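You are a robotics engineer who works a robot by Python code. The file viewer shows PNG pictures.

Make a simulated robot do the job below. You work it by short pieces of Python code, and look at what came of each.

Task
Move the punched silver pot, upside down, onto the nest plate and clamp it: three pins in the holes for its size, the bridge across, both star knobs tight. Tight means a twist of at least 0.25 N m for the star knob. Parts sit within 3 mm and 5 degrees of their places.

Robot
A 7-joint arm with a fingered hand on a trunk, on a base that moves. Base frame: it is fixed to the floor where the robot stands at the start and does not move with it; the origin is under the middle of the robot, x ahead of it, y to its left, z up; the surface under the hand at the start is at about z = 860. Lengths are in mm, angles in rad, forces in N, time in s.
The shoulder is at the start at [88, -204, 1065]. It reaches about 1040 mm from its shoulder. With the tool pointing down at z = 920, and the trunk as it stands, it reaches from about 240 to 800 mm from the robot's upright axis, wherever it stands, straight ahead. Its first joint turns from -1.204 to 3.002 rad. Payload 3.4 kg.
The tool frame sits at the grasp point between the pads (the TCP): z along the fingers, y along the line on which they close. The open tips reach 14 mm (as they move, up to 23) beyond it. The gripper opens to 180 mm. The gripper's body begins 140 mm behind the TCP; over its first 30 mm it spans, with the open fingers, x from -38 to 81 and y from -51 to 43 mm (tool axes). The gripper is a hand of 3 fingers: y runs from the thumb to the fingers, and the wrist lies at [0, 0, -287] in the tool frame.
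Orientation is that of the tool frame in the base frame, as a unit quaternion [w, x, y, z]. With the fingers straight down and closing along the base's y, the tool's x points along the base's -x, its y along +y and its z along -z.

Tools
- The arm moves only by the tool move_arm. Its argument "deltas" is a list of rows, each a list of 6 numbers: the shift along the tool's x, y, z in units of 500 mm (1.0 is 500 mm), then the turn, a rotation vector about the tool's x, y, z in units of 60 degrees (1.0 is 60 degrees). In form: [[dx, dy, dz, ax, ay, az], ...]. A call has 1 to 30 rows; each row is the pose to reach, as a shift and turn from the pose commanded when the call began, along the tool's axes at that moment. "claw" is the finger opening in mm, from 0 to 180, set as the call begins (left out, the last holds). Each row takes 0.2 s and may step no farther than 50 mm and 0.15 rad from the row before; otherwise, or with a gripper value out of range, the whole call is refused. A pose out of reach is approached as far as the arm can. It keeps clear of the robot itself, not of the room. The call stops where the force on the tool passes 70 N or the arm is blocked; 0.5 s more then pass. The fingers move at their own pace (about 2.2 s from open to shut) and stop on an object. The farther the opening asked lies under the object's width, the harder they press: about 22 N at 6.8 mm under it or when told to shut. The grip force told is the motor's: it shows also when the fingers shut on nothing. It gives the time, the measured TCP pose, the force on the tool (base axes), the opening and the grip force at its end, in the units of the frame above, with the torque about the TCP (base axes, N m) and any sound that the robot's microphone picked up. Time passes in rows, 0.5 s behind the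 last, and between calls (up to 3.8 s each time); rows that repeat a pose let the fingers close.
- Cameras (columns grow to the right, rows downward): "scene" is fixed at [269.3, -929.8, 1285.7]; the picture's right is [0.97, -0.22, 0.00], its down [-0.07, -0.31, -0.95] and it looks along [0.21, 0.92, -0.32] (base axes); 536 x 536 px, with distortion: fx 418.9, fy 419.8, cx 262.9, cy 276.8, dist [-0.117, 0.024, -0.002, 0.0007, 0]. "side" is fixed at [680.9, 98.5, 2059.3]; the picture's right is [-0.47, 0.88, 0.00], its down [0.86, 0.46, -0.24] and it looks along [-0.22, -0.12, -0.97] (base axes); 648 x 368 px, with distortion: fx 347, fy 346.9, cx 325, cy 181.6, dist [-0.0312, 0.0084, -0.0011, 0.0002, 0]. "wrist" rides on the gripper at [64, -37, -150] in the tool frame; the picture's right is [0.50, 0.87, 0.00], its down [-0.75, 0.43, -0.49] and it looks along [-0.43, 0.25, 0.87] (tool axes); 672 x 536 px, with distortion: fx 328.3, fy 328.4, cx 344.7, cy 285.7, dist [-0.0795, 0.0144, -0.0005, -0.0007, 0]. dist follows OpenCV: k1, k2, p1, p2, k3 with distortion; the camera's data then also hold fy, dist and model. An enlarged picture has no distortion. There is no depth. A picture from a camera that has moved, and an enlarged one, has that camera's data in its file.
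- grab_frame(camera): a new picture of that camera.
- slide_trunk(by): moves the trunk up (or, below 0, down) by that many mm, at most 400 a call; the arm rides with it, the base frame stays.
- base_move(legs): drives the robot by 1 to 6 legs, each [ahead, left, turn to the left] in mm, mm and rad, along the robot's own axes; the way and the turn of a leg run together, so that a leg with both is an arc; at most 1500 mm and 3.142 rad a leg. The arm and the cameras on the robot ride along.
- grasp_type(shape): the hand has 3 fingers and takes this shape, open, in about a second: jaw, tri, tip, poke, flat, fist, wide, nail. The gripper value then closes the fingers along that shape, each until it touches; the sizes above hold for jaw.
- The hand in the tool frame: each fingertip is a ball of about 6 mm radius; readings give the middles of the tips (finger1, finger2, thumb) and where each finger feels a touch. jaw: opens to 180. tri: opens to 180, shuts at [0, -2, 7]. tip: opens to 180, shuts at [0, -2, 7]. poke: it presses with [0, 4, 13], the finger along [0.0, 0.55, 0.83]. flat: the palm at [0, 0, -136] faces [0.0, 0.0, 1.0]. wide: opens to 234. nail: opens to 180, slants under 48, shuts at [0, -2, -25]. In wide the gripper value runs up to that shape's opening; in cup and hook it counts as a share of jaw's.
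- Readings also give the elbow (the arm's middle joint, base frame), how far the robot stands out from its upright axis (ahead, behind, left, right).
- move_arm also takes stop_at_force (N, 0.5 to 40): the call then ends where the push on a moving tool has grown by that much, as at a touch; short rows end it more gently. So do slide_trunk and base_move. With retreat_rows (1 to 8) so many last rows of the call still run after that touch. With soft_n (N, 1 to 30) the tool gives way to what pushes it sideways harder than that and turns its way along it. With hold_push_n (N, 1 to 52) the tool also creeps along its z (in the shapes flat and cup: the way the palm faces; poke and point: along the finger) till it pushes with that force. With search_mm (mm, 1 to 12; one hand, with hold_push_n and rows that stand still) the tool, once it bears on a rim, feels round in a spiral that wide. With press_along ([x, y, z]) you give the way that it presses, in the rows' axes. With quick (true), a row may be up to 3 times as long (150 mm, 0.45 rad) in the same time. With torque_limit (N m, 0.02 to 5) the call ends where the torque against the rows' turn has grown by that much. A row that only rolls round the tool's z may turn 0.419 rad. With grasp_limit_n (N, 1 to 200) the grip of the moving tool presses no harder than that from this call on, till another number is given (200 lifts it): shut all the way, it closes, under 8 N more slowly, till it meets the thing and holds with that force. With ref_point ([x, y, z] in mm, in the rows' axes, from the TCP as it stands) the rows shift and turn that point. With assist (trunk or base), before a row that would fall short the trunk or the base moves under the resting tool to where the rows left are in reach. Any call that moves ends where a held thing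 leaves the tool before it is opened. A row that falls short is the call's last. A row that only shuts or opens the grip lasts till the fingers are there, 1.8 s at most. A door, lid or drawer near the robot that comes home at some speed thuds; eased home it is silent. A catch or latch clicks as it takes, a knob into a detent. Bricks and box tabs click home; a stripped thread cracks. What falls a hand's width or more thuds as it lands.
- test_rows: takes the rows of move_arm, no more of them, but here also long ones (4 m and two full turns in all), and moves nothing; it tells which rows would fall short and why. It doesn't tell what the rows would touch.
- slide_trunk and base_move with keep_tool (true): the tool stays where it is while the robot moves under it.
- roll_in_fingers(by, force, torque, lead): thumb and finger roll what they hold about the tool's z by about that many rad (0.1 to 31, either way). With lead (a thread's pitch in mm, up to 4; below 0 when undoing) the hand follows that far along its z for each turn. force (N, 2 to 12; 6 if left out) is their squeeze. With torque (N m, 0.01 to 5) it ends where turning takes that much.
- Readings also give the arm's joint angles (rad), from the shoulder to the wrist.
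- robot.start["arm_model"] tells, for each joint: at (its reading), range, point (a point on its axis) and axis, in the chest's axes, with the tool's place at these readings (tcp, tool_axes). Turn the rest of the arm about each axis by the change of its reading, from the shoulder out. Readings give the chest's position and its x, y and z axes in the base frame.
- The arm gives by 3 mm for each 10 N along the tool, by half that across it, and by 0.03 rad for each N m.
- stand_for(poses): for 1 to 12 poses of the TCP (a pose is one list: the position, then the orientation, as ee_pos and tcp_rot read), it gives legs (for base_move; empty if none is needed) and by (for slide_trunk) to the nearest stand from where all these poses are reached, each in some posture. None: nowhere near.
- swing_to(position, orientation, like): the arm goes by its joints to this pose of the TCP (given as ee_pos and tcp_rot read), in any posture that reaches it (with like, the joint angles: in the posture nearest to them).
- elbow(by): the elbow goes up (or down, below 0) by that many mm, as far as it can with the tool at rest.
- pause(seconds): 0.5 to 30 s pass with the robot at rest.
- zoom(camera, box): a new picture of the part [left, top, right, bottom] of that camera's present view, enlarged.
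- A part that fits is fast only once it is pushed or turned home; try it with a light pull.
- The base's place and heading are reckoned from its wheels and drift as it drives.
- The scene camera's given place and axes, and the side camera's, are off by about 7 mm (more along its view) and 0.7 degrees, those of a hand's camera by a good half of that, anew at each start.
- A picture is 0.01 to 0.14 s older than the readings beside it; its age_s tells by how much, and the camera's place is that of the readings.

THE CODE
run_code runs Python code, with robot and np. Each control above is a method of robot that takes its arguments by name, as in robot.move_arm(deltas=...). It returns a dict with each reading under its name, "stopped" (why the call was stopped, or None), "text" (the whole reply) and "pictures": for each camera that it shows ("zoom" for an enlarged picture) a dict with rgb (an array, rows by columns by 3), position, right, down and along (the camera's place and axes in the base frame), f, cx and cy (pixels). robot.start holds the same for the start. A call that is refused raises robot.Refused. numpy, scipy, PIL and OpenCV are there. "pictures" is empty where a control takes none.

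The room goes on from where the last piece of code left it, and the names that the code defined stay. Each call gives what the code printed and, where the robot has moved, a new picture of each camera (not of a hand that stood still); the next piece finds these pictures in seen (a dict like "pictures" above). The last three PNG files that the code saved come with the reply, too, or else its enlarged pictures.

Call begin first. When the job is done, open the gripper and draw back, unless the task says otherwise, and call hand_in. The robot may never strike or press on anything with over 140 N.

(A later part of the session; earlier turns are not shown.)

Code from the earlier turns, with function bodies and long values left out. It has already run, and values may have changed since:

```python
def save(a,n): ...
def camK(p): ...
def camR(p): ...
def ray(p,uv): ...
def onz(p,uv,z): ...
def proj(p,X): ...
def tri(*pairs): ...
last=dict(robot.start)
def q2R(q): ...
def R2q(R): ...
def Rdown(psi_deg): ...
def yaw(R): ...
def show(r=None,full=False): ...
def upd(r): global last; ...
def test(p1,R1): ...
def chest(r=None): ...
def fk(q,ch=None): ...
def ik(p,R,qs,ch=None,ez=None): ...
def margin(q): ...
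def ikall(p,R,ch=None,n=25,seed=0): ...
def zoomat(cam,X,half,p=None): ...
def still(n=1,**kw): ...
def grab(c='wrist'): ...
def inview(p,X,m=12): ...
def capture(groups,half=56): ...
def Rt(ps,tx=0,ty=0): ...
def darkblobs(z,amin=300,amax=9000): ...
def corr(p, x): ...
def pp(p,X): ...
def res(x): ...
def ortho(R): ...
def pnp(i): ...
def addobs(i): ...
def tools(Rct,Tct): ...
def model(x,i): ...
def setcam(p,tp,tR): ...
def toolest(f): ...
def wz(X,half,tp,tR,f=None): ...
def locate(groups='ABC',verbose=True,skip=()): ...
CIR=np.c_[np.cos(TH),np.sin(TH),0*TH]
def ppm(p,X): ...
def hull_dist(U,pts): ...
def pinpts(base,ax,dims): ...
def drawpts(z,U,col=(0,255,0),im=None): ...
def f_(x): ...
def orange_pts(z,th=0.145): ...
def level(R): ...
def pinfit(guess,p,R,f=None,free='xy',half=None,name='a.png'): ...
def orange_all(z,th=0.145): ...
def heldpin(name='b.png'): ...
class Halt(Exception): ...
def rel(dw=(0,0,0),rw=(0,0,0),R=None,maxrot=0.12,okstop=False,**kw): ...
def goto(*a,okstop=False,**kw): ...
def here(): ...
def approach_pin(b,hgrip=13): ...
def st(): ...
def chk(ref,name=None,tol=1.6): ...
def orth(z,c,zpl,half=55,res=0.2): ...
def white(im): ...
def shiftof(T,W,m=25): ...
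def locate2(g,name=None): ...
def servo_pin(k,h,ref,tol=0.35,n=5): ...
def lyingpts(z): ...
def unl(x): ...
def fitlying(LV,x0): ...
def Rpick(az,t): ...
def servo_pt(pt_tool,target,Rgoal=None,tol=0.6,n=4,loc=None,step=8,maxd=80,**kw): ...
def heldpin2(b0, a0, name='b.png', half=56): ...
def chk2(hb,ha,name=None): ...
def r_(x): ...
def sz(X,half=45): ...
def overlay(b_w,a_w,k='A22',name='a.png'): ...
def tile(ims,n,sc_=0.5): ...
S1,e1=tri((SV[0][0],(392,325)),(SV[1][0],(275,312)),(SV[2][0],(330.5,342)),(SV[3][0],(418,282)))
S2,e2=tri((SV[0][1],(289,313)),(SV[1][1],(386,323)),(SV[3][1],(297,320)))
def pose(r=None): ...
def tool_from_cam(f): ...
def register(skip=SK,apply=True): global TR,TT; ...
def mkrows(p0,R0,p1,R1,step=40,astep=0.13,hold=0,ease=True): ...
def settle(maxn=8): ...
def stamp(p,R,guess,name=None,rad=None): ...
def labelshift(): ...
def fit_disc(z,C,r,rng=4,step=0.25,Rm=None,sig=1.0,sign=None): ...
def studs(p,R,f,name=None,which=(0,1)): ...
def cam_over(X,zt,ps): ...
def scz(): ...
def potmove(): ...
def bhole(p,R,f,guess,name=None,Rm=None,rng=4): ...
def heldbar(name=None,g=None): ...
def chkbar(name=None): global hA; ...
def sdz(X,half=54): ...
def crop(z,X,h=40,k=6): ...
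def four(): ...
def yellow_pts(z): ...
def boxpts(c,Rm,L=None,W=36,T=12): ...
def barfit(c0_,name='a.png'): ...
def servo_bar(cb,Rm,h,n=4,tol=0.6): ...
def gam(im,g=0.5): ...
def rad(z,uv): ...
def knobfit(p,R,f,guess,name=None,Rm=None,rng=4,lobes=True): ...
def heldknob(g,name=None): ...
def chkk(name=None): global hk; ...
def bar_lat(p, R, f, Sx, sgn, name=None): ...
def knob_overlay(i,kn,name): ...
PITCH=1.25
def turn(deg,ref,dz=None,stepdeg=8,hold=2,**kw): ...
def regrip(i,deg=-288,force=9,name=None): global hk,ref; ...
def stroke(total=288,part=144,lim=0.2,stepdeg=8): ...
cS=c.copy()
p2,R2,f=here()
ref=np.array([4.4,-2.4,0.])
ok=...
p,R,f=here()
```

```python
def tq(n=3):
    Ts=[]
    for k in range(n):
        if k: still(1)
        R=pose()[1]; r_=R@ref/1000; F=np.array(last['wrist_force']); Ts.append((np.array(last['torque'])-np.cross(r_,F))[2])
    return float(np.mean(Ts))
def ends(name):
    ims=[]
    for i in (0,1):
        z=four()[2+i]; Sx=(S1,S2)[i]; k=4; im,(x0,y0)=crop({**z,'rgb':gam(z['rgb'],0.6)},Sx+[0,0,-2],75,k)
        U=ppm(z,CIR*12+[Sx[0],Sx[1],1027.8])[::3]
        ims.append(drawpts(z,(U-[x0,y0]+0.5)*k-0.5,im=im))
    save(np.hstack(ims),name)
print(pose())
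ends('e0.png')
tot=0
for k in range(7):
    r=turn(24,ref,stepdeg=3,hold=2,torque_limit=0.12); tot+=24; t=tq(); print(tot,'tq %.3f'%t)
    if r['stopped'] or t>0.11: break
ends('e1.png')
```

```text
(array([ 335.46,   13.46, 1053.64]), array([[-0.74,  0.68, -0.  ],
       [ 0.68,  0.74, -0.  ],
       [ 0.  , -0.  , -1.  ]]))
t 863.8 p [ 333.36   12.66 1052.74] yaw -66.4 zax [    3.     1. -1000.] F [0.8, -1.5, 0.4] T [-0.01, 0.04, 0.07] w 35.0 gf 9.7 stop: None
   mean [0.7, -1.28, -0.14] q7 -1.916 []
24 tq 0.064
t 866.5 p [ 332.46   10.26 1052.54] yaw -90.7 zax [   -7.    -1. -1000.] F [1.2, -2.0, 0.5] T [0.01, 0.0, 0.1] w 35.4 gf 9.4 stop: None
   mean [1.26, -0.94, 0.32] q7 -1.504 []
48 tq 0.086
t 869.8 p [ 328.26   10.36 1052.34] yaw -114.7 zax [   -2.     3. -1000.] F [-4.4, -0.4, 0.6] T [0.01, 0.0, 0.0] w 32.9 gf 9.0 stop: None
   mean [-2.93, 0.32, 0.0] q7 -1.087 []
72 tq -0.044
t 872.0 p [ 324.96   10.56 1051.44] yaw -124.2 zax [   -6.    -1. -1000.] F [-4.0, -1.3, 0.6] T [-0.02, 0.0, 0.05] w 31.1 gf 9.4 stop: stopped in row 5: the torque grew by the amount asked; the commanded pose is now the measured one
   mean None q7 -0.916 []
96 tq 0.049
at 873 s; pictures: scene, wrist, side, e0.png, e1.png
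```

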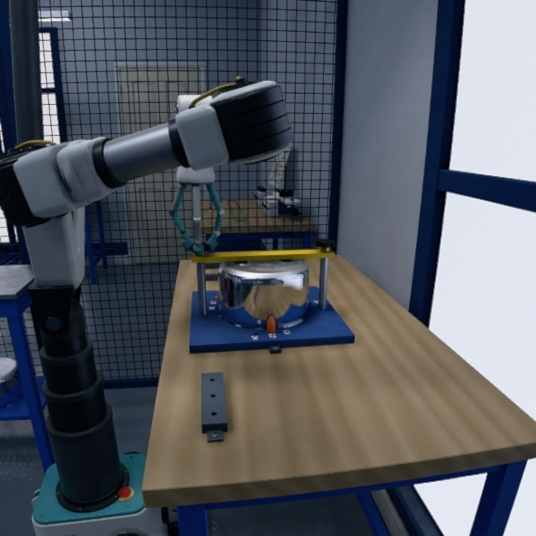

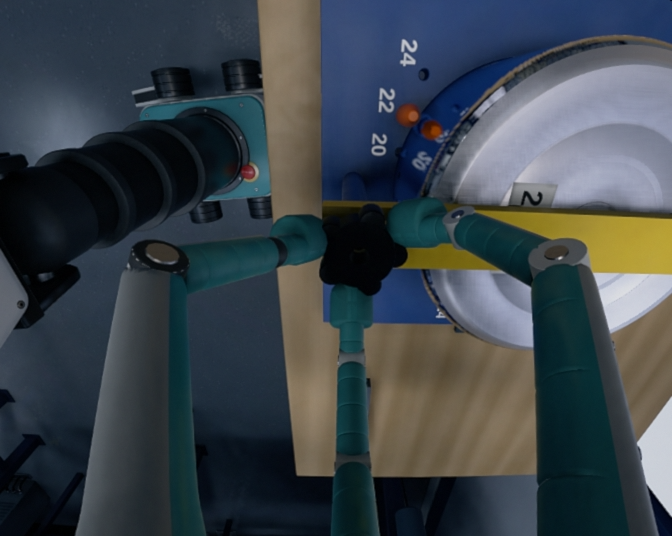

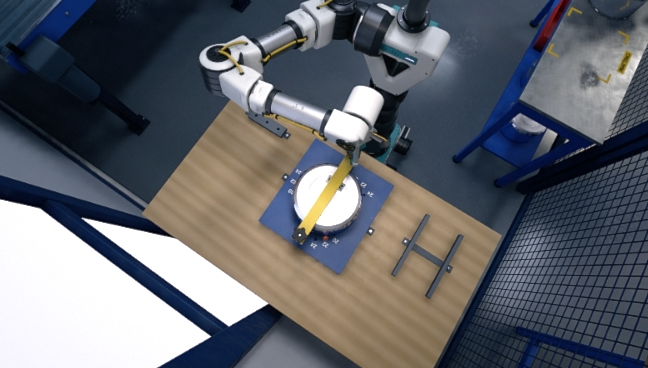

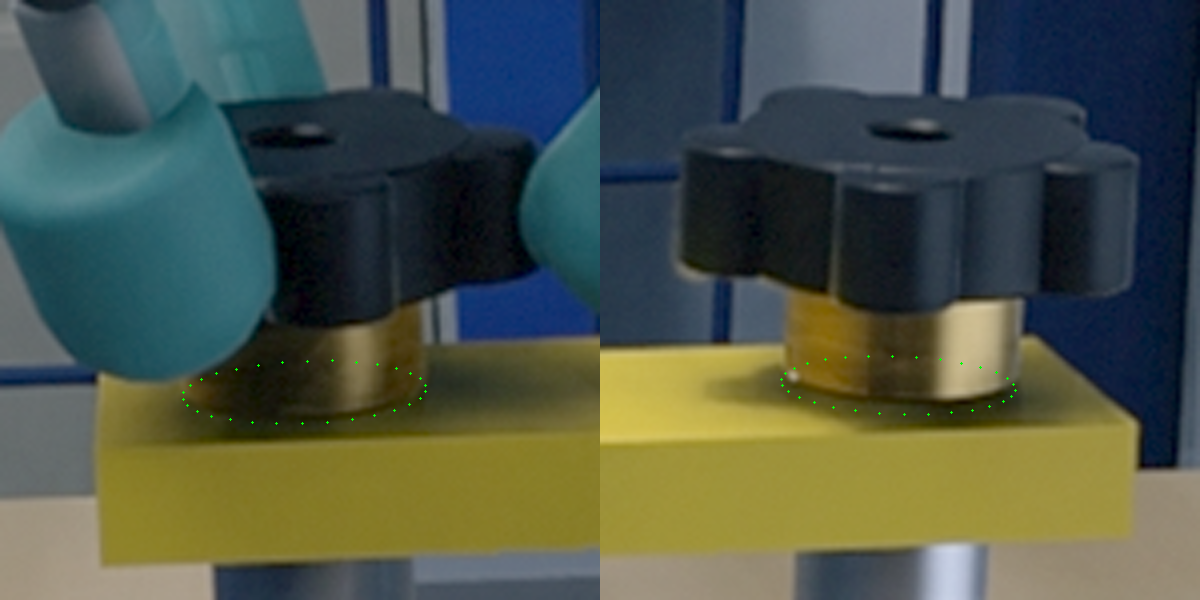

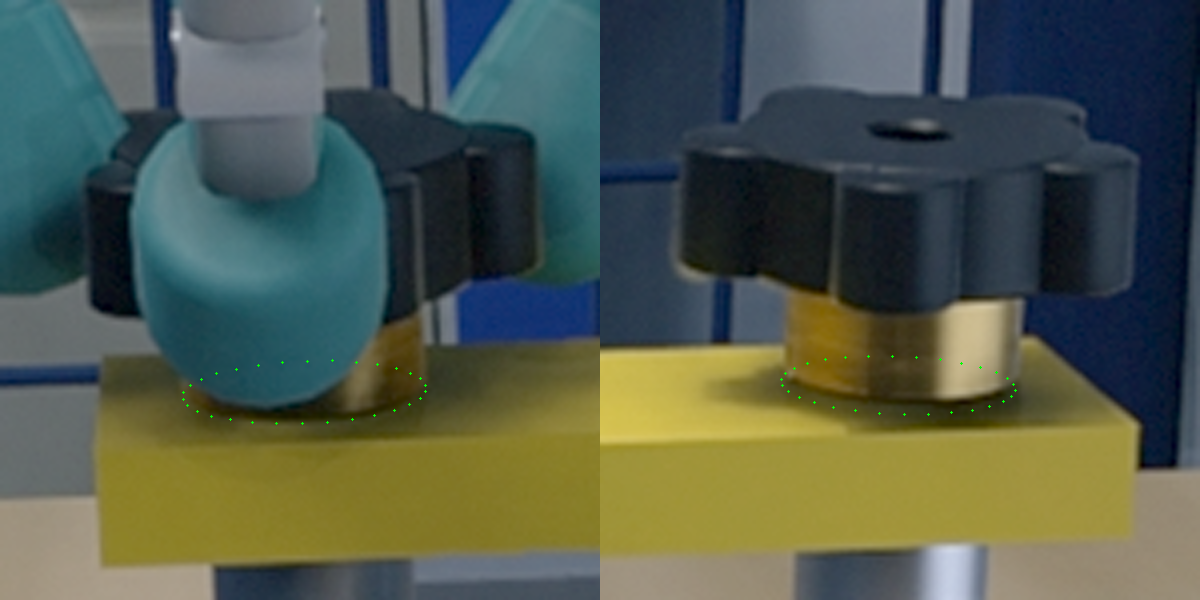

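```python
still(3,claw=70); show()
p,R,f=here(); kc,ph=knobfit(p,R,f,np.array([*cS[:2],1054.0]),'k.png'); print(kc-(p+R@ref), yaw(R), ((ph-30-yaw(R)+36)%72)-36)
rel([0,0,25],(0,0,0),R,step=6,hold=2); settle()
ends('e1.png')
```

```text
t 874.7 p [ 326.26    9.66 1052.44] yaw -124.5 zax [   -4.    -0. -1000.] F [-0.4, 0.9, -0.6] T [0.04, 0.0, 0.06] w 70.1 gf 0.1 stop: None
 knob [ 330.94   17.2  1054.  ] score 2.6 lobe phase 66.5
[3.83 1.6  1.59] -124.41428835545116 16.914288355451163
t 876.2 p [ 327.76    9.86 1077.64] yaw -124.5 zax [   -4.    -0. -1000.] F [0.6, 0.2, 0.2] T [-0.03, 0.05, 0.01] w 70.1 gf 0.1 stop: None
at 877 s; pictures: scene, wrist, side, k.png, e1.png
```

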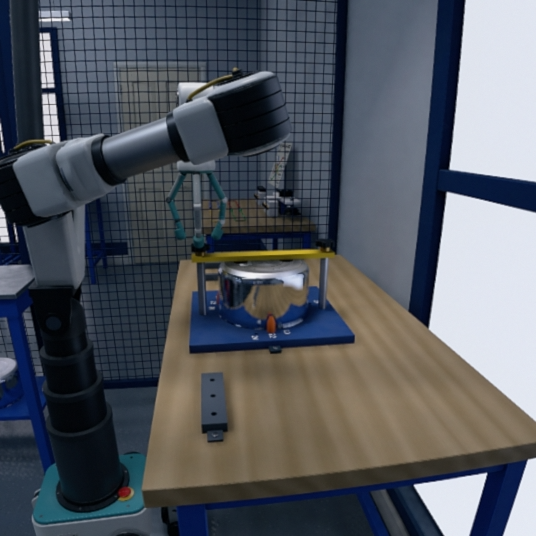

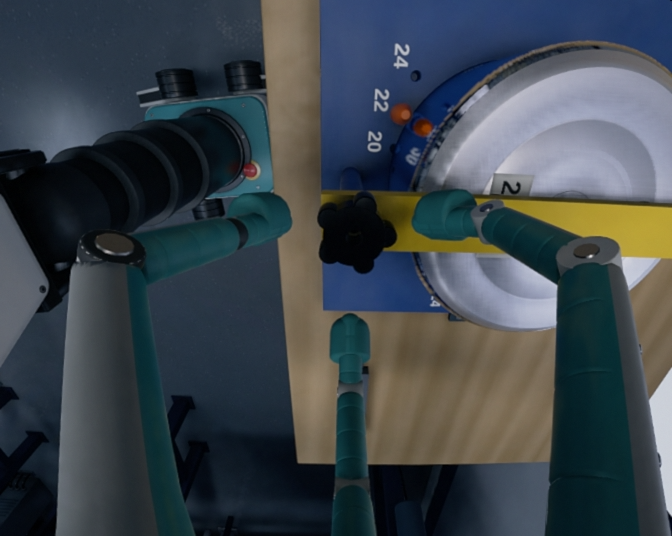

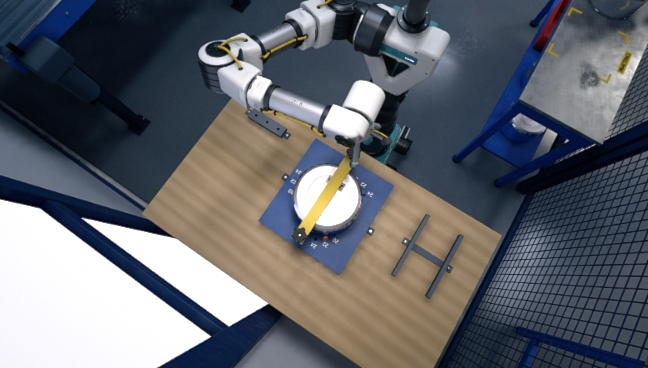

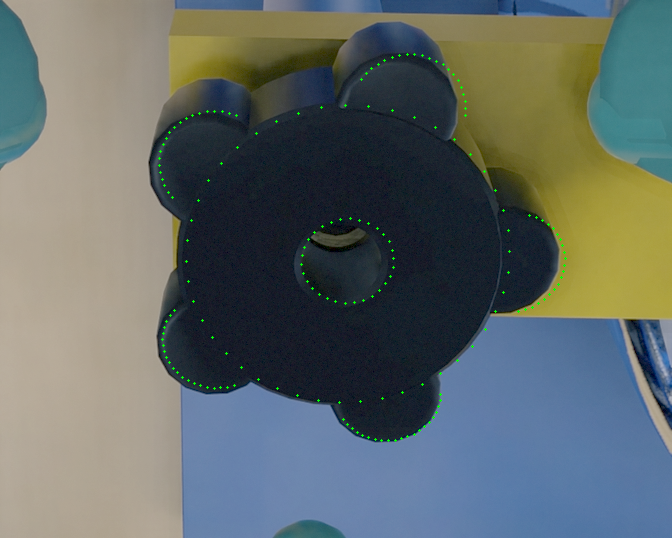

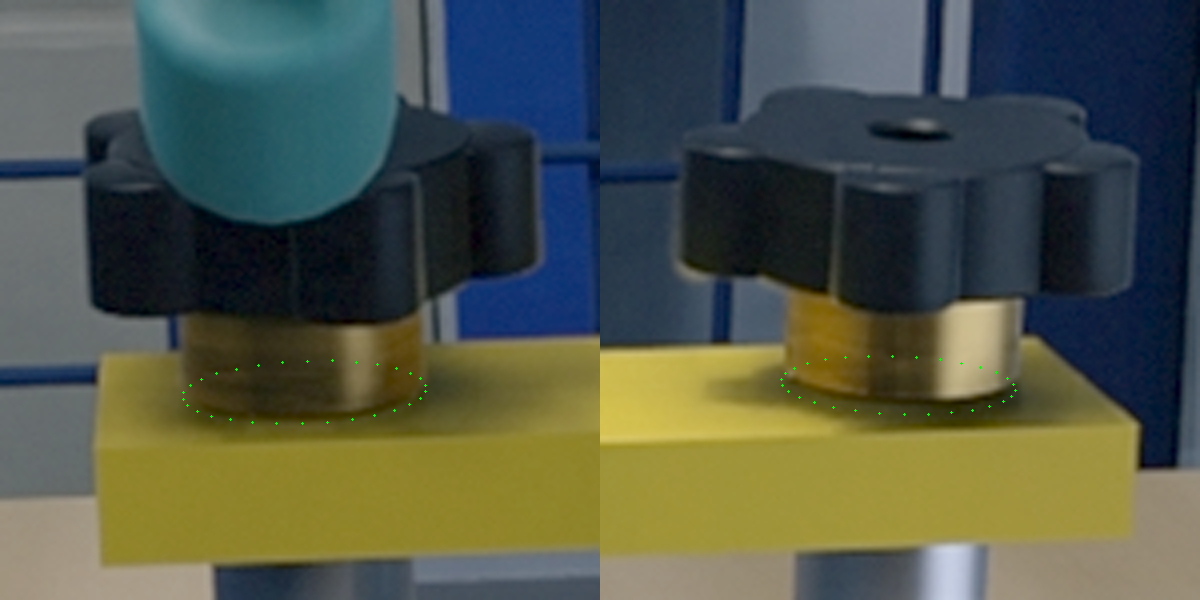

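```python
goto([330,10,1100],Rdown(240),step=12,astep=0.12,hold=0)
goto([630.9,-15.2,1100],Rdown(285),step=25,astep=0.12,hold=3); settle()
goto([630.9,-15.2,1075],Rdown(285),step=8,astep=0.12,hold=3); settle(); print(last['joint angles'])
p,R,f=here(); kc,ph=knobfit(p,R,f,np.array([*S2[:2],1055.0]),'k.png'); print(kc-(p+R@ref), yaw(R), ((ph-30-yaw(R)+36)%72)-36)
```

```text
t 878.5 p [ 330.05    9.36 1098.84] yaw -119.8 zax [   -2.     3. -1000.] F [-0.1, 0.1, -0.1] T [-0.02, 0.01, -0.01] w 70.1 gf 0.1 stop: None
t 883.1 p [ 631.14  -16.44 1101.54] yaw -75.3 zax [   -3.    -0. -1000.] F [-0.2, 0.2, -0.1] T [0.0, 0.02, 0.0] w 70.1 gf 0.1 stop: None
t 885.9 p [ 630.34  -14.53 1074.14] yaw -74.9 zax [    6.    -2. -1000.] F [-0.2, 0.4, 0.1] T [0.0, -0.01, 0.01] w 70.1 gf 0.0 stop: None
[1.803, 0.311, -1.478, 1.082, -1.496, 1.777, -2.618]
 knob [ 628.28   -9.9  1055.  ] score 6.6 lobe phase 30.0
[  1.09  -0.48 -18.89] -74.93008261384402 2.9300826138440215
at 887 s; pictures: scene, wrist, side, k.png
```

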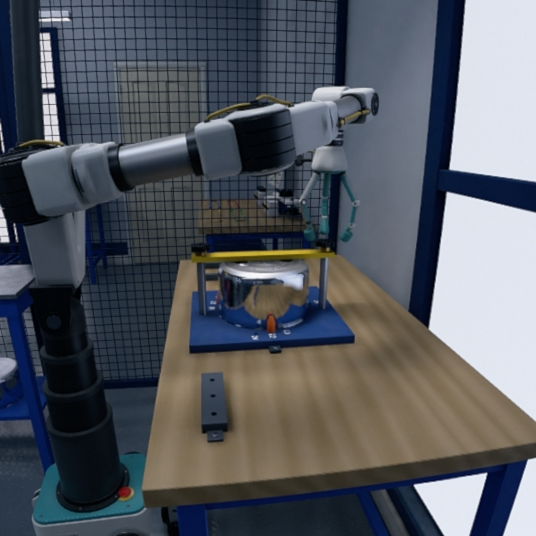

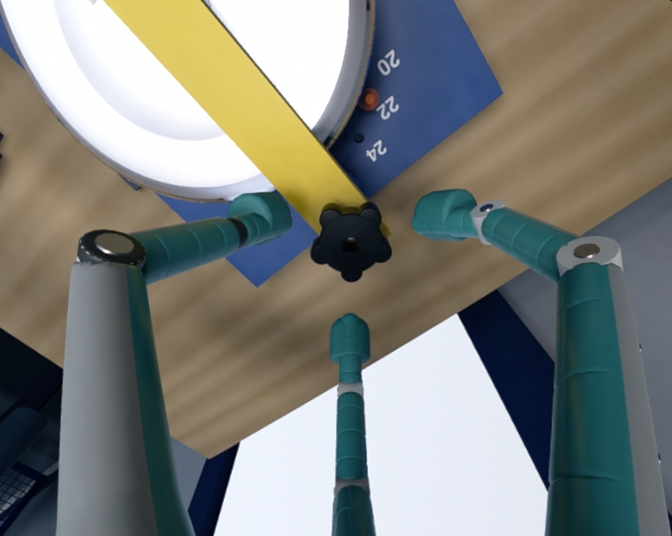

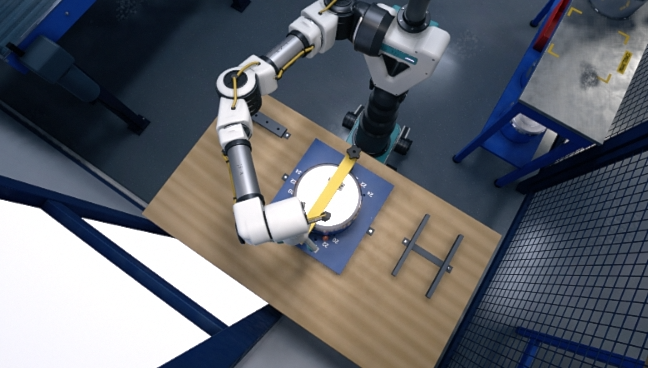

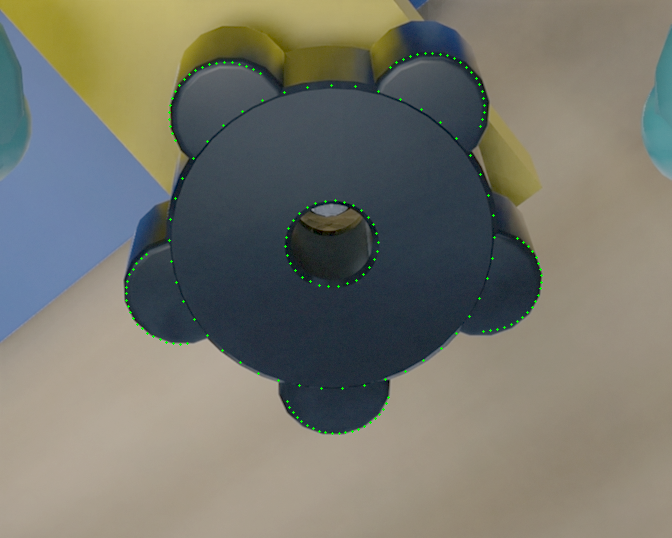

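```python
e=kc-(p+R@np.array([4.4,-2.2,0.3])); rel([e[0],e[1],e[2]+0.3],level(R)*0.7+[0,0,np.radians(1.5)],R,step=5,hold=3); settle()
p,R,f=here(); kc,ph=knobfit(p,R,f,np.array([*S2[:2],1055.0])); print(kc-(p+R@ref))
still(1,claw=48); still(6,claw=0,grasp_limit_n=14); show(); st(); print(last.get('mean force'))
for k in range(3):
    r=turn(72,ref,stepdeg=5,hold=3,torque_limit=0.15); print('tq %.3f'%tq()); st()
    if r['stopped']: break
ends('e1.png')
```

```text
t 888.5 p [ 631.24  -14.74 1056.64] yaw -73.2 zax [    3.     0. -1000.] F [0.1, 0.9, -0.6] T [0.01, -0.01, 0.0] w 70.1 gf 0.0 stop: None
 knob [ 628.08  -10.41 1055.  ] score 6.2 lobe phase 30.0
[ 0.48  0.58 -0.99]
t 893.3 p [ 630.24  -15.53 1054.34] yaw -73.4 zax [    4.    -1. -1000.] F [-1.6, -1.6, 0.5] T [-0.02, -0.01, -0.02] w 34.8 gf 14.1 stop: None
34.8 14.1 [[19.9, 12.5, 7.2], [-19.7, 10.4, 7.3], [0.1, -22.0, 7.2]] [[18.1, 10.6, 7.5], [-16.8, 9.3, 6.5], [1.0, -18.3, 6.6]]
[-0.38, -1.05, 0.0]
t 897.0 p [ 626.24  -15.33 1056.04] yaw -145.1 zax [   -3.     1. -1000.] F [1.9, -0.9, -0.6] T [0.03, -0.06, 0.01] w 34.5 gf 9.8 stop: None
   mean [1.42, -0.32, -0.02] q7 -1.377 []
tq 0.033
34.5 9.7 [[20.5, 12.5, 7.0], [-19.7, 10.4, 7.3], [0.1, -22.0, 7.2]] [[18.5, 9.7, 7.2], [-15.6, 9.2, 7.6], [0.9, -19.1, 6.8]]
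t 901.3 p [ 622.04  -11.53 1055.14] yaw 142.6 zax [    0.     0. -1000.] F [2.6, 0.3, 0.3] T [0.0, 0.0, 0.05] w 34.3 gf 13.5 stop: None
   mean [2.15, 0.51, -0.07] q7 -0.105 []
tq 0.036
34.4 13.7 [[21.0, 10.5, 5.8], [-19.1, 10.6, 6.4], [-0.2, -23.2, 6.5]] [[17.7, 9.3, 5.7], [-15.4, 8.7, 6.5], [1.4, -20.0, 7.1]]
t 905.6 p [ 628.34   -6.53 1055.24] yaw 70.4 zax [    3.     2. -1000.] F [1.7, 2.1, -0.3] T [0.05, -0.02, 0.05] w 34.4 gf 14.0 stop: None
   mean [2.43, 2.01, -0.02] q7 1.148 []
tq 0.045
34.4 14.1 [[21.7, 10.3, 6.0], [-20.5, 10.1, 6.9], [-0.2, -23.2, 6.5]] [[18.5, 8.3, 6.3], [-16.0, 8.3, 6.8], [0.6, -19.8, 6.5]]
at 906 s; pictures: scene, wrist, side, e1.png
```

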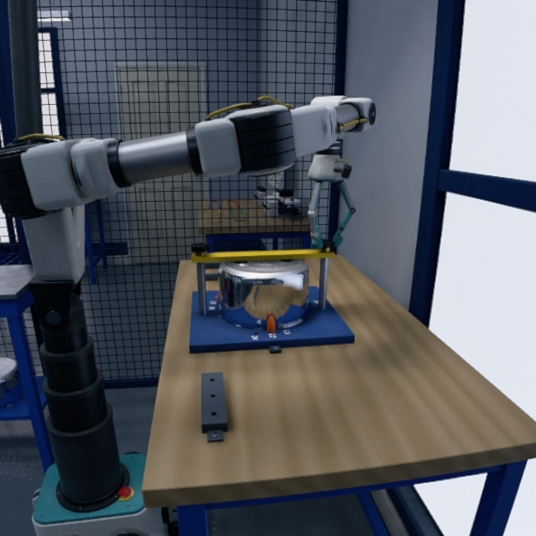

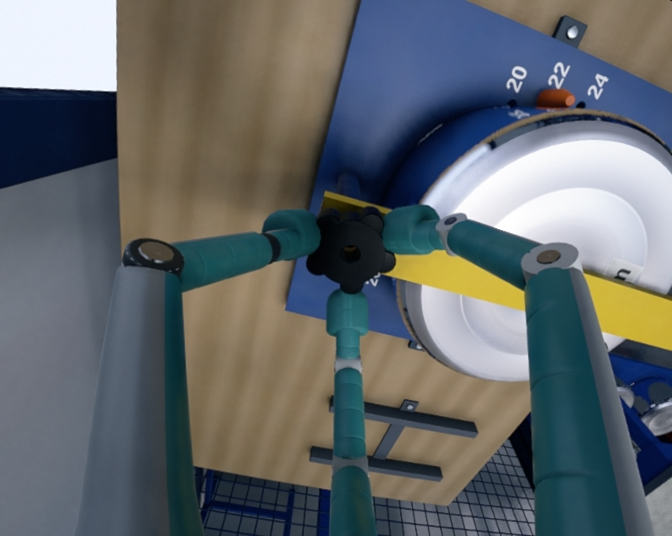

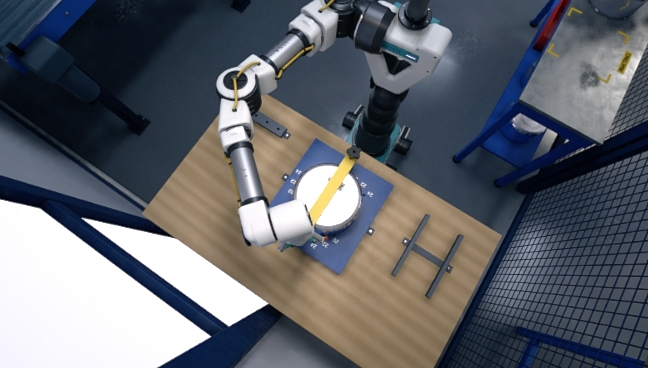

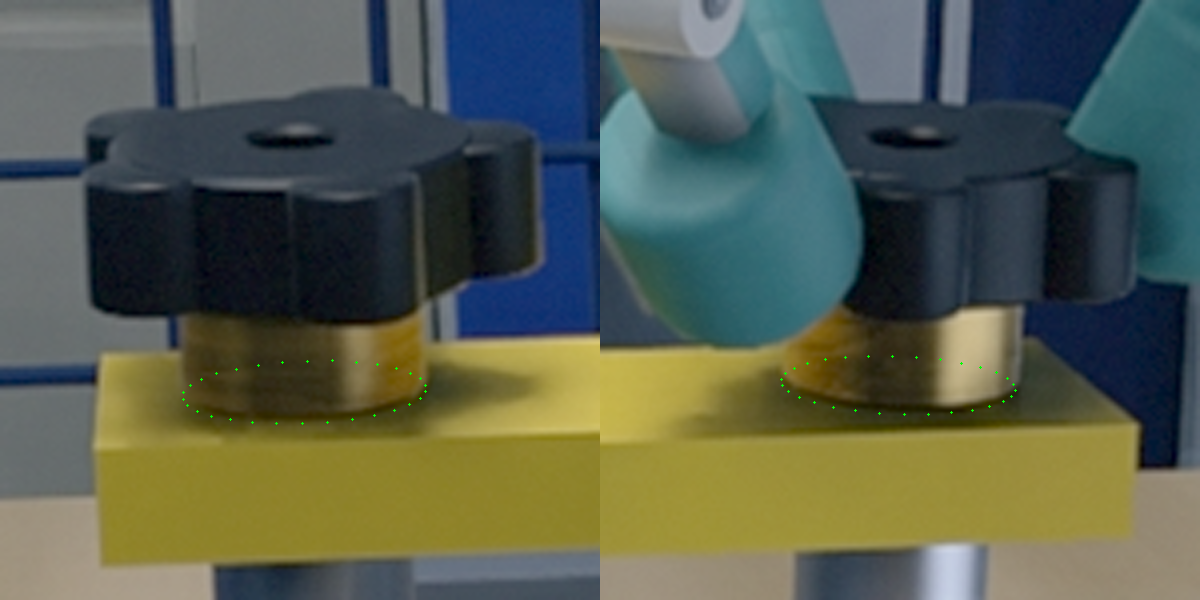

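```python
regrip(1,deg=-216,force=22); still(4); show(); st()
def steps(n,deg=15,lim=0.3,stop=0.2,stepdeg=2.5):
    tot=0
    for k in range(n):
        y0=yaw(pose()[1]); r=upd(robot.move_arm(deltas=[[0,0,PITCH*deg/360*(i+1)/int(deg/stepdeg)/500,0,0,deg*(i+1)/int(deg/stepdeg)/60] for i in list(range(int(deg/stepdeg)))+[int(deg/stepdeg)-1]],ref_point=[float(x) for x in ref],torque_limit=lim))
        txt=[l for l in r['text'].split('\n') if 'sound' in l.lower() or 'heard' in l.lower()]
        t=tq(); tot+=((y0-yaw(pose()[1])+180)%360)-180
        print('%.1f tq %.3f'%(tot,t),'F',last['wrist_force'],'w',last['gripper_width'],'gf',last['gripper_force'],last['fingertips'],'q7',last['joint angles'][6],r['stopped'],txt)
        if r['stopped'] or t>stop or last['joint angles'][6]>2.7: break
    return t
steps(12)
ends('e1.png')
```

```text
t 911.3 p [ 623.54  -12.83 1055.64] yaw 178.6 zax [   -2.     0. -1000.] F [-0.3, 1.2, 0.0] T [-0.03, 0.01, 0.02] w 67.7 gf 0.1 stop: None
   mean None q7 -0.74 []
t 914.7 p [ 632.04  -15.64 1056.24] yaw -73.2 zax [   -2.     1. -1000.] F [0.0, -0.6, 0.6] T [-0.02, 0.0, 0.01] w 67.7 gf 0.1 stop: None
   mean [-0.24, 0.07, 0.1] q7 -2.651 []
 knob [ 628.22   -9.78 1055.65] score 7.5 lobe phase 32.0
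  dpsi 3.2 e [-0.69  1.59  0.  ]
t 918.8 p [ 631.44  -15.84 1056.24] yaw -70.4 zax [   -3.     2. -1000.] F [-1.7, -0.9, -0.2] T [-0.01, -0.05, -0.04] w 36.3 gf 20.7 stop: None
36.3 20.7 [[20.3, 12.5, 7.2], [-21.2, 12.0, 7.1], [-0.7, -20.4, 5.6]] [[17.5, 10.3, 6.7], [-18.5, 10.9, 8.0], [0.3, -17.7, 6.1]]
t 919.8 p [ 631.34  -15.84 1056.24] yaw -70.4 zax [   -3.     2. -1000.] F [-2.0, -1.2, -0.3] T [-0.01, -0.04, -0.04] w 35.9 gf 21.4 stop: None
35.9 21.4 [[20.3, 12.5, 7.2], [-21.2, 12.0, 7.1], [-0.7, -20.4, 5.6]] [[16.8, 10.1, 7.3], [-18.1, 10.6, 7.0], [-0.1, -17.6, 6.0]]
14.4 tq 0.023 F [0.1, -1.1, -0.4] w 35.9 gf 21.3 [[20.3, 12.5, 7.2], [-20.4, 13.2, 7.3], [-0.7, -20.4, 5.6]] q7 -2.44 None []
29.4 tq 0.042 F [-1.1, -0.8, -0.2] w 36.2 gf 21.8 [[20.3, 12.5, 7.2], [-19.9, 11.9, 6.5], [-0.7, -20.4, 5.6]] q7 -2.173 None []
44.5 tq 0.068 F [1.8, 2.8, -0.1] w 35.9 gf 22.1 [[19.9, 12.9, 6.9], [-19.5, 12.3, 7.7], [0.3, -19.7, 6.2]] q7 -1.901 None []
59.6 tq 0.059 F [0.6, 2.6, 0.4] w 36.1 gf 22.0 [[19.9, 12.9, 6.9], [-19.5, 12.3, 7.7], [0.3, -20.8, 5.7]] q7 -1.639 None []
74.7 tq 0.065 F [2.4, 3.2, 0.4] w 36.1 gf 21.7 [[19.9, 12.9, 6.9], [-20.3, 12.4, 7.6], [0.3, -20.8, 5.7]] q7 -1.372 None []
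89.6 tq 0.052 F [3.4, 4.1, 0.3] w 35.5 gf 22.2 [[21.1, 12.6, 7.2], [-19.4, 13.2, 7.2], [0.3, -20.8, 5.7]] q7 -1.108 None []
104.8 tq 0.060 F [5.8, 2.2, 0.0] w 35.5 gf 21.9 [[20.4, 12.8, 7.3], [-19.0, 12.2, 7.3], [0.3, -20.8, 5.7]] q7 -0.845 None []
119.7 tq 0.068 F [5.3, 0.6, 0.1] w 35.0 gf 22.0 [[19.1, 12.7, 6.0], [-19.0, 12.1, 7.0], [-0.4, -22.4, 6.1]] q7 -0.579 None []
134.6 tq 0.100 F [3.8, -0.8, 0.9] w 35.8 gf 22.4 [[20.4, 10.9, 6.1], [-18.5, 10.1, 5.9], [0.8, -22.6, 5.3]] q7 -0.318 None []
149.8 tq 0.146 F [4.6, -1.0, 0.0] w 36.2 gf 21.9 [[20.0, 9.7, 6.1], [-18.3, 8.8, 6.6], [0.8, -22.6, 5.3]] q7 -0.052 None []
164.4 tq 0.191 F [4.8, -1.0, 0.3] w 35.2 gf 21.8 [[21.3, 11.0, 6.2], [-15.2, 1.0, 5.3], [0.0, -20.7, 6.0]] q7 0.202 None []
179.3 tq 0.262 F [6.5, 7.0, 0.1] w 34.3 gf 21.8 [[25.9, 8.3, 7.5], [-11.7, 5.7, 5.1], [0.2, -20.2, 4.8]] q7 0.461 None []
at 954 s; pictures: scene, wrist, side, e1.png
```

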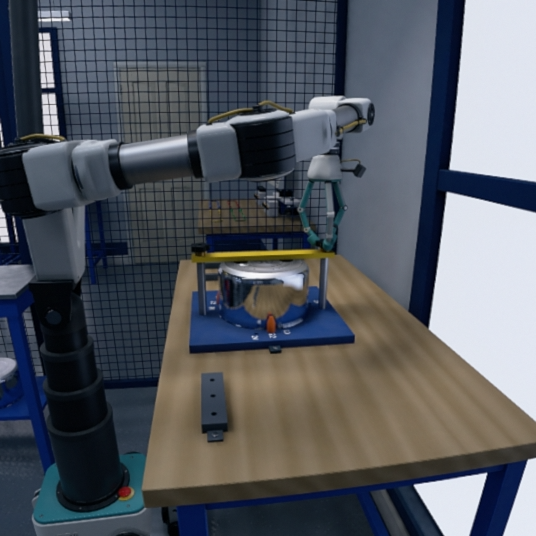

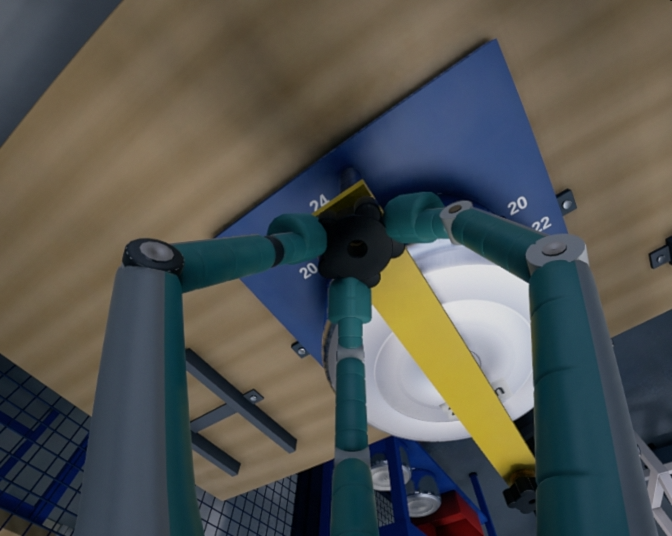

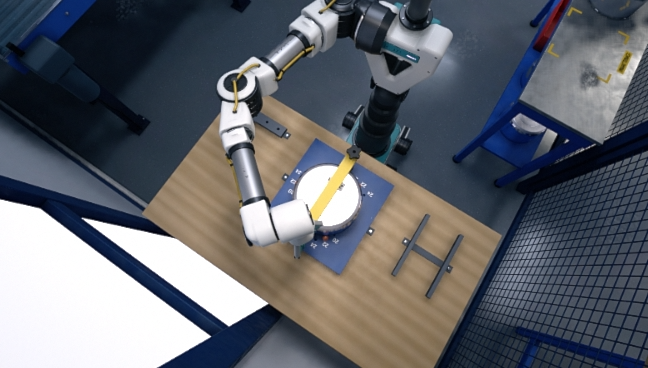

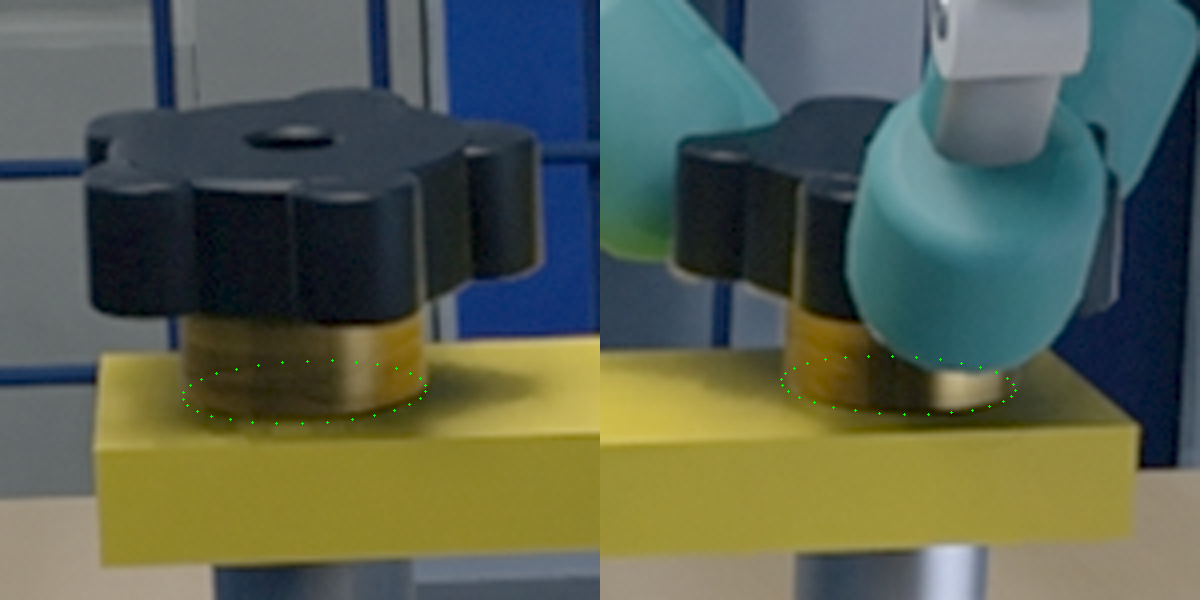

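```python
def kz(name,Sx):
    p,R,f=here(); z=wz(np.array([*Sx[:2],1054]),110,p,R,f); save(gam(z['rgb'],0.6),name)
def ease(g=0.2):
    still(3); F=np.array(last['mean force']); R=pose()[1]
    rel([F[0]*g,F[1]*g,0],(0,0,0),R,step=0.7,hold=3,verbose=False); print(' ease',F,'->',last['mean force'],'tq %.3f'%tq())
kz('a.png',S2)
ease()
steps(4,deg=5,stepdeg=1.25,stop=0.42,lim=0.3)
kz('b.png',S2)
```

```text
ease [6.35 7.02 0.12] -> [5.11, 3.83, -0.28] tq 0.274
4.8 tq 0.294 F [7.0, 4.8, 1.1] w 33.4 gf 22.2 [[26.2, 10.2, 7.2], [-12.0, 6.6, 5.0], [0.3, -18.5, 5.0]] q7 0.546 None []
9.8 tq 0.411 F [7.5, 1.4, 0.0] w 32.9 gf 22.4 [[26.2, 10.2, 7.2], [-10.5, 7.9, 5.9], [-0.7, -18.6, 6.8]] q7 0.63 None []
14.7 tq 0.366 F [9.3, 2.7, -0.1] w 33.3 gf 22.1 [[26.2, 10.2, 7.2], [-10.5, 7.9, 5.9], [-0.1, -19.3, 4.6]] q7 0.716 None []
19.6 tq 0.391 F [10.1, 3.3, -0.5] w 33.3 gf 22.4 [[26.2, 10.2, 7.2], [-10.9, 7.4, 5.6], [-0.6, -18.7, 5.8]] q7 0.801 None []
at 972 s; pictures: scene, wrist, side, a.png, b.png
```

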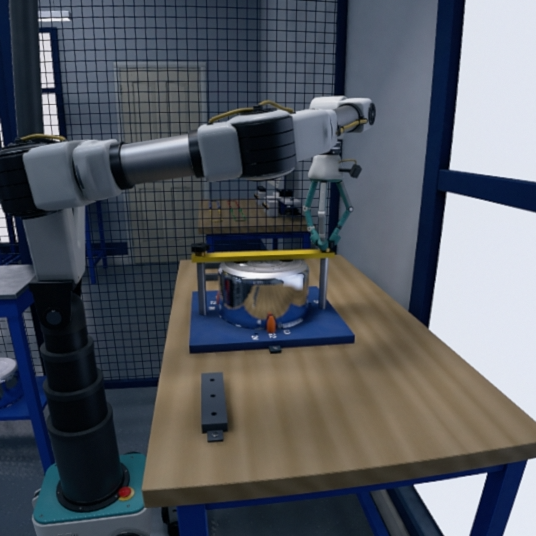

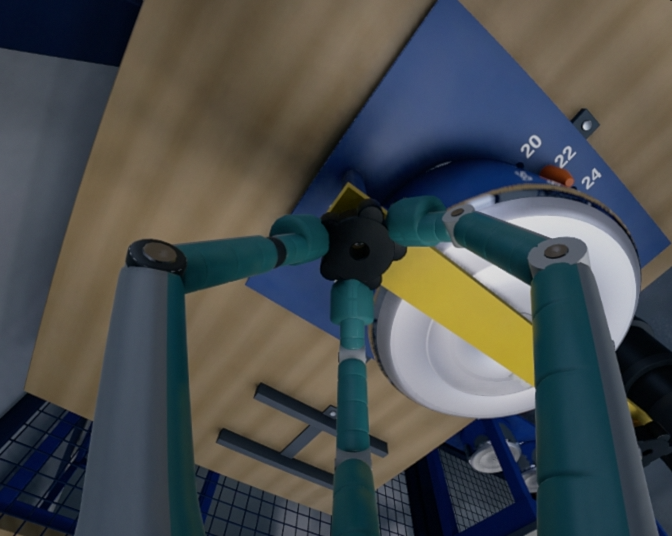

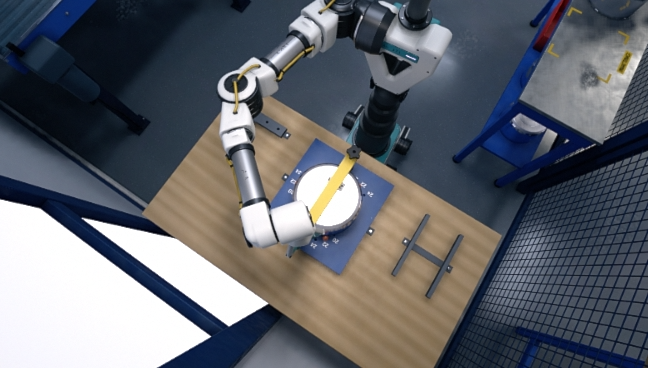

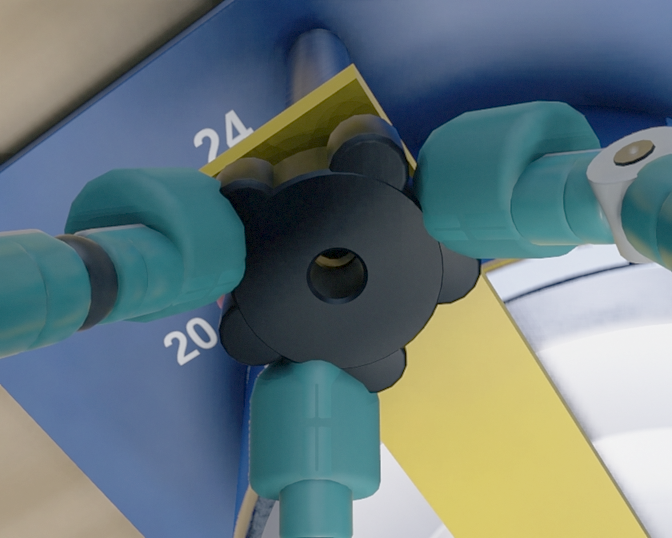

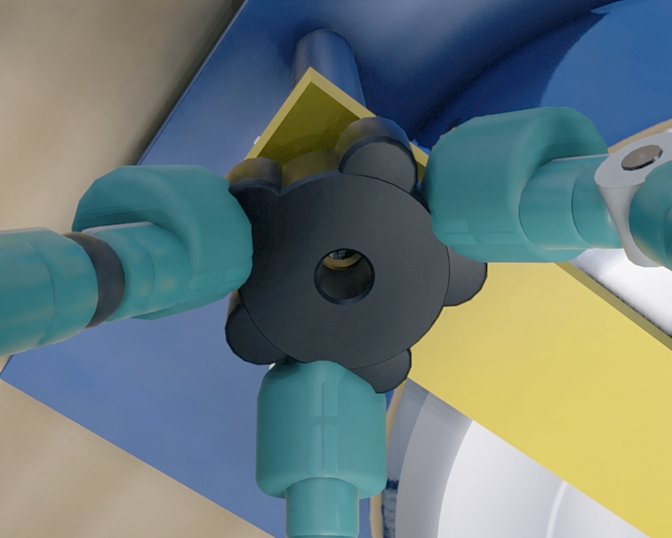

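```python
ease(0.25); ease(0.25)
ref=np.array([6.5,-1.5,0.])
t=tq(5); print(t)
steps(4,deg=4,stepdeg=1.0,stop=0.44,lim=0.3); print('tq',tq(6), last['torque'])
kz('b.png',S2)
```

```text
ease [ 9.78  3.79 -0.03] -> [4.7, 1.0, 0.56] tq 0.367
 ease [4.45 0.43 0.33] -> [4.01, 0.34, 0.03] tq 0.320
0.3161714920082829
3.9 tq 0.353 F [3.6, 0.4, 0.1] w 33.2 gf 21.9 [[25.9, 11.1, 7.6], [-11.0, 8.9, 4.8], [-0.6, -18.0, 5.1]] q7 0.862 None []
7.9 tq 0.377 F [6.3, 0.1, 0.7] w 33.2 gf 22.3 [[25.9, 11.1, 7.6], [-11.0, 8.9, 4.8], [-0.6, -18.0, 5.1]] q7 0.929 None []
11.9 tq 0.392 F [3.0, 0.3, -1.1] w 33.3 gf 21.8 [[26.0, 12.9, 6.8], [-10.7, 8.4, 6.0], [-0.6, -18.0, 5.1]] q7 0.995 None []
16.0 tq 0.456 F [5.4, -0.3, -0.6] w 33.3 gf 22.0 [[26.3, 10.9, 6.6], [-10.7, 8.4, 6.0], [-0.6, -18.0, 5.1]] q7 1.065 None []
tq 0.3747470184985661 [0.02, 0.03, 0.38]
at 1001 s; pictures: scene, wrist, side, b.png
```

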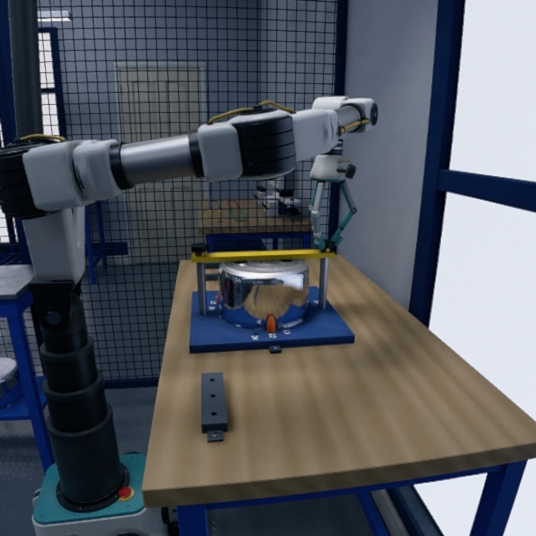

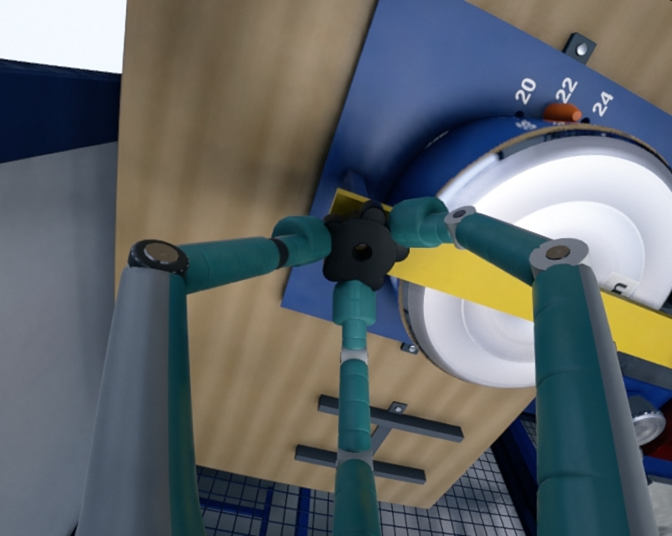

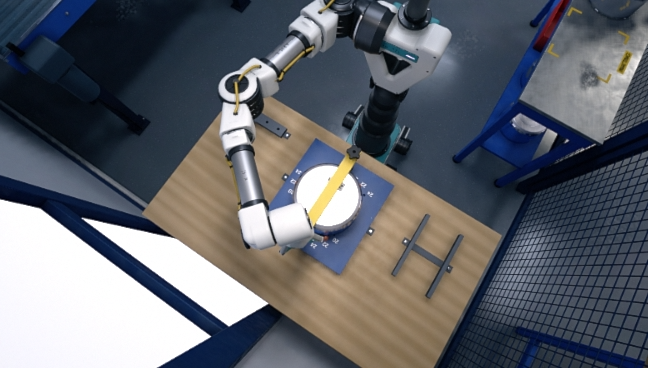

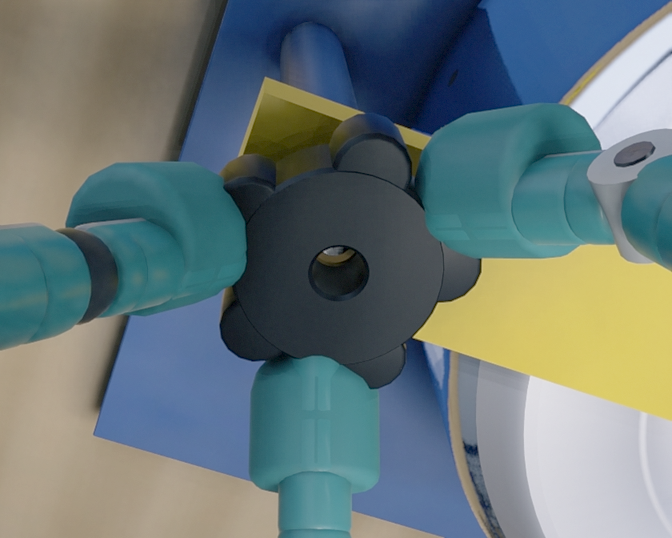

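```python
still(4,claw=70); show()
p,R,f=here(); kc,phF=knobfit(p,R,f,np.array([*S2[:2],1053.8]),'k.png')
ref=np.array([4.8,-1.9,0.])
rel([0,0,45],(0,0,0),R,step=10,hold=0); y=yaw(R)
goto([480,0,1105],Rdown(y+110),step=25,astep=0.13,hold=0); print(last['joint angles'])
goto([334,13,1100],Rdown(300),step=25,astep=0.13,hold=2); print(last['joint angles']); settle()
goto([334,13,1075],Rdown(324),step=8,astep=0.13,hold=3); print(last['joint angles']); settle()
p,R,f=here(); kc,ph=knobfit(p,R,f,np.array([*cS[:2],1054.0]),'k2.png'); print(kc-(p+R@ref), yaw(R), ((ph-30-yaw(R)+36)%72)-36)
ends('e1.png')
```

```text
t 1003.9 p [ 632.55   -3.44 1053.54] yaw 74.6 zax [   -4.     5. -1000.] F [0.9, 0.4, 0.7] T [0.04, 0.0, -0.01] w 70.0 gf 0.0 stop: None
 knob [ 629.67  -12.09 1053.8 ] score 8.4 lobe phase 51.0
t 1005.8 p [ 631.75   -3.94 1099.84] yaw 74.0 zax [    2.    -6. -1000.] F [-0.7, -0.3, -0.1] T [-0.01, -0.01, 0.0] w 69.9 gf 0.0 stop: None
t 1011.1 p [ 479.85    0.26 1104.94] yaw -175.7 zax [    2.     2. -1000.] F [0.9, 0.0, 0.4] T [-0.05, 0.01, -0.04] w 69.9 gf 0.1 stop: None
[1.841, 0.449, -1.447, 1.618, -1.358, 1.777, -0.447]
t 1016.5 p [ 333.66   15.26 1098.94] yaw -59.8 zax [   -3.    -1. -1000.] F [-0.8, 0.1, -0.4] T [-0.04, 0.02, 0.01] w 69.9 gf 0.1 stop: None
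[1.826, 0.435, -1.351, 2.011, -1.262, 1.766, -2.046]
t 1019.2 p [ 333.46   10.96 1076.44] yaw -35.9 zax [   -1.     3. -1000.] F [0.3, 0.0, -0.1] T [-0.01, -0.02, 0.0] w 69.9 gf 0.1 stop: None
[1.841, 0.45, -1.391, 2.037, -1.269, 1.724, -2.461]
 knob [ 330.1    15.32 1054.  ] score 2.9 lobe phase 67.0
[  1.6    2.13 -23.07] -36.07066004301806 1.0706600430180515
at 1020 s; pictures: scene, wrist, side, k.png, k2.png, e1.png
```

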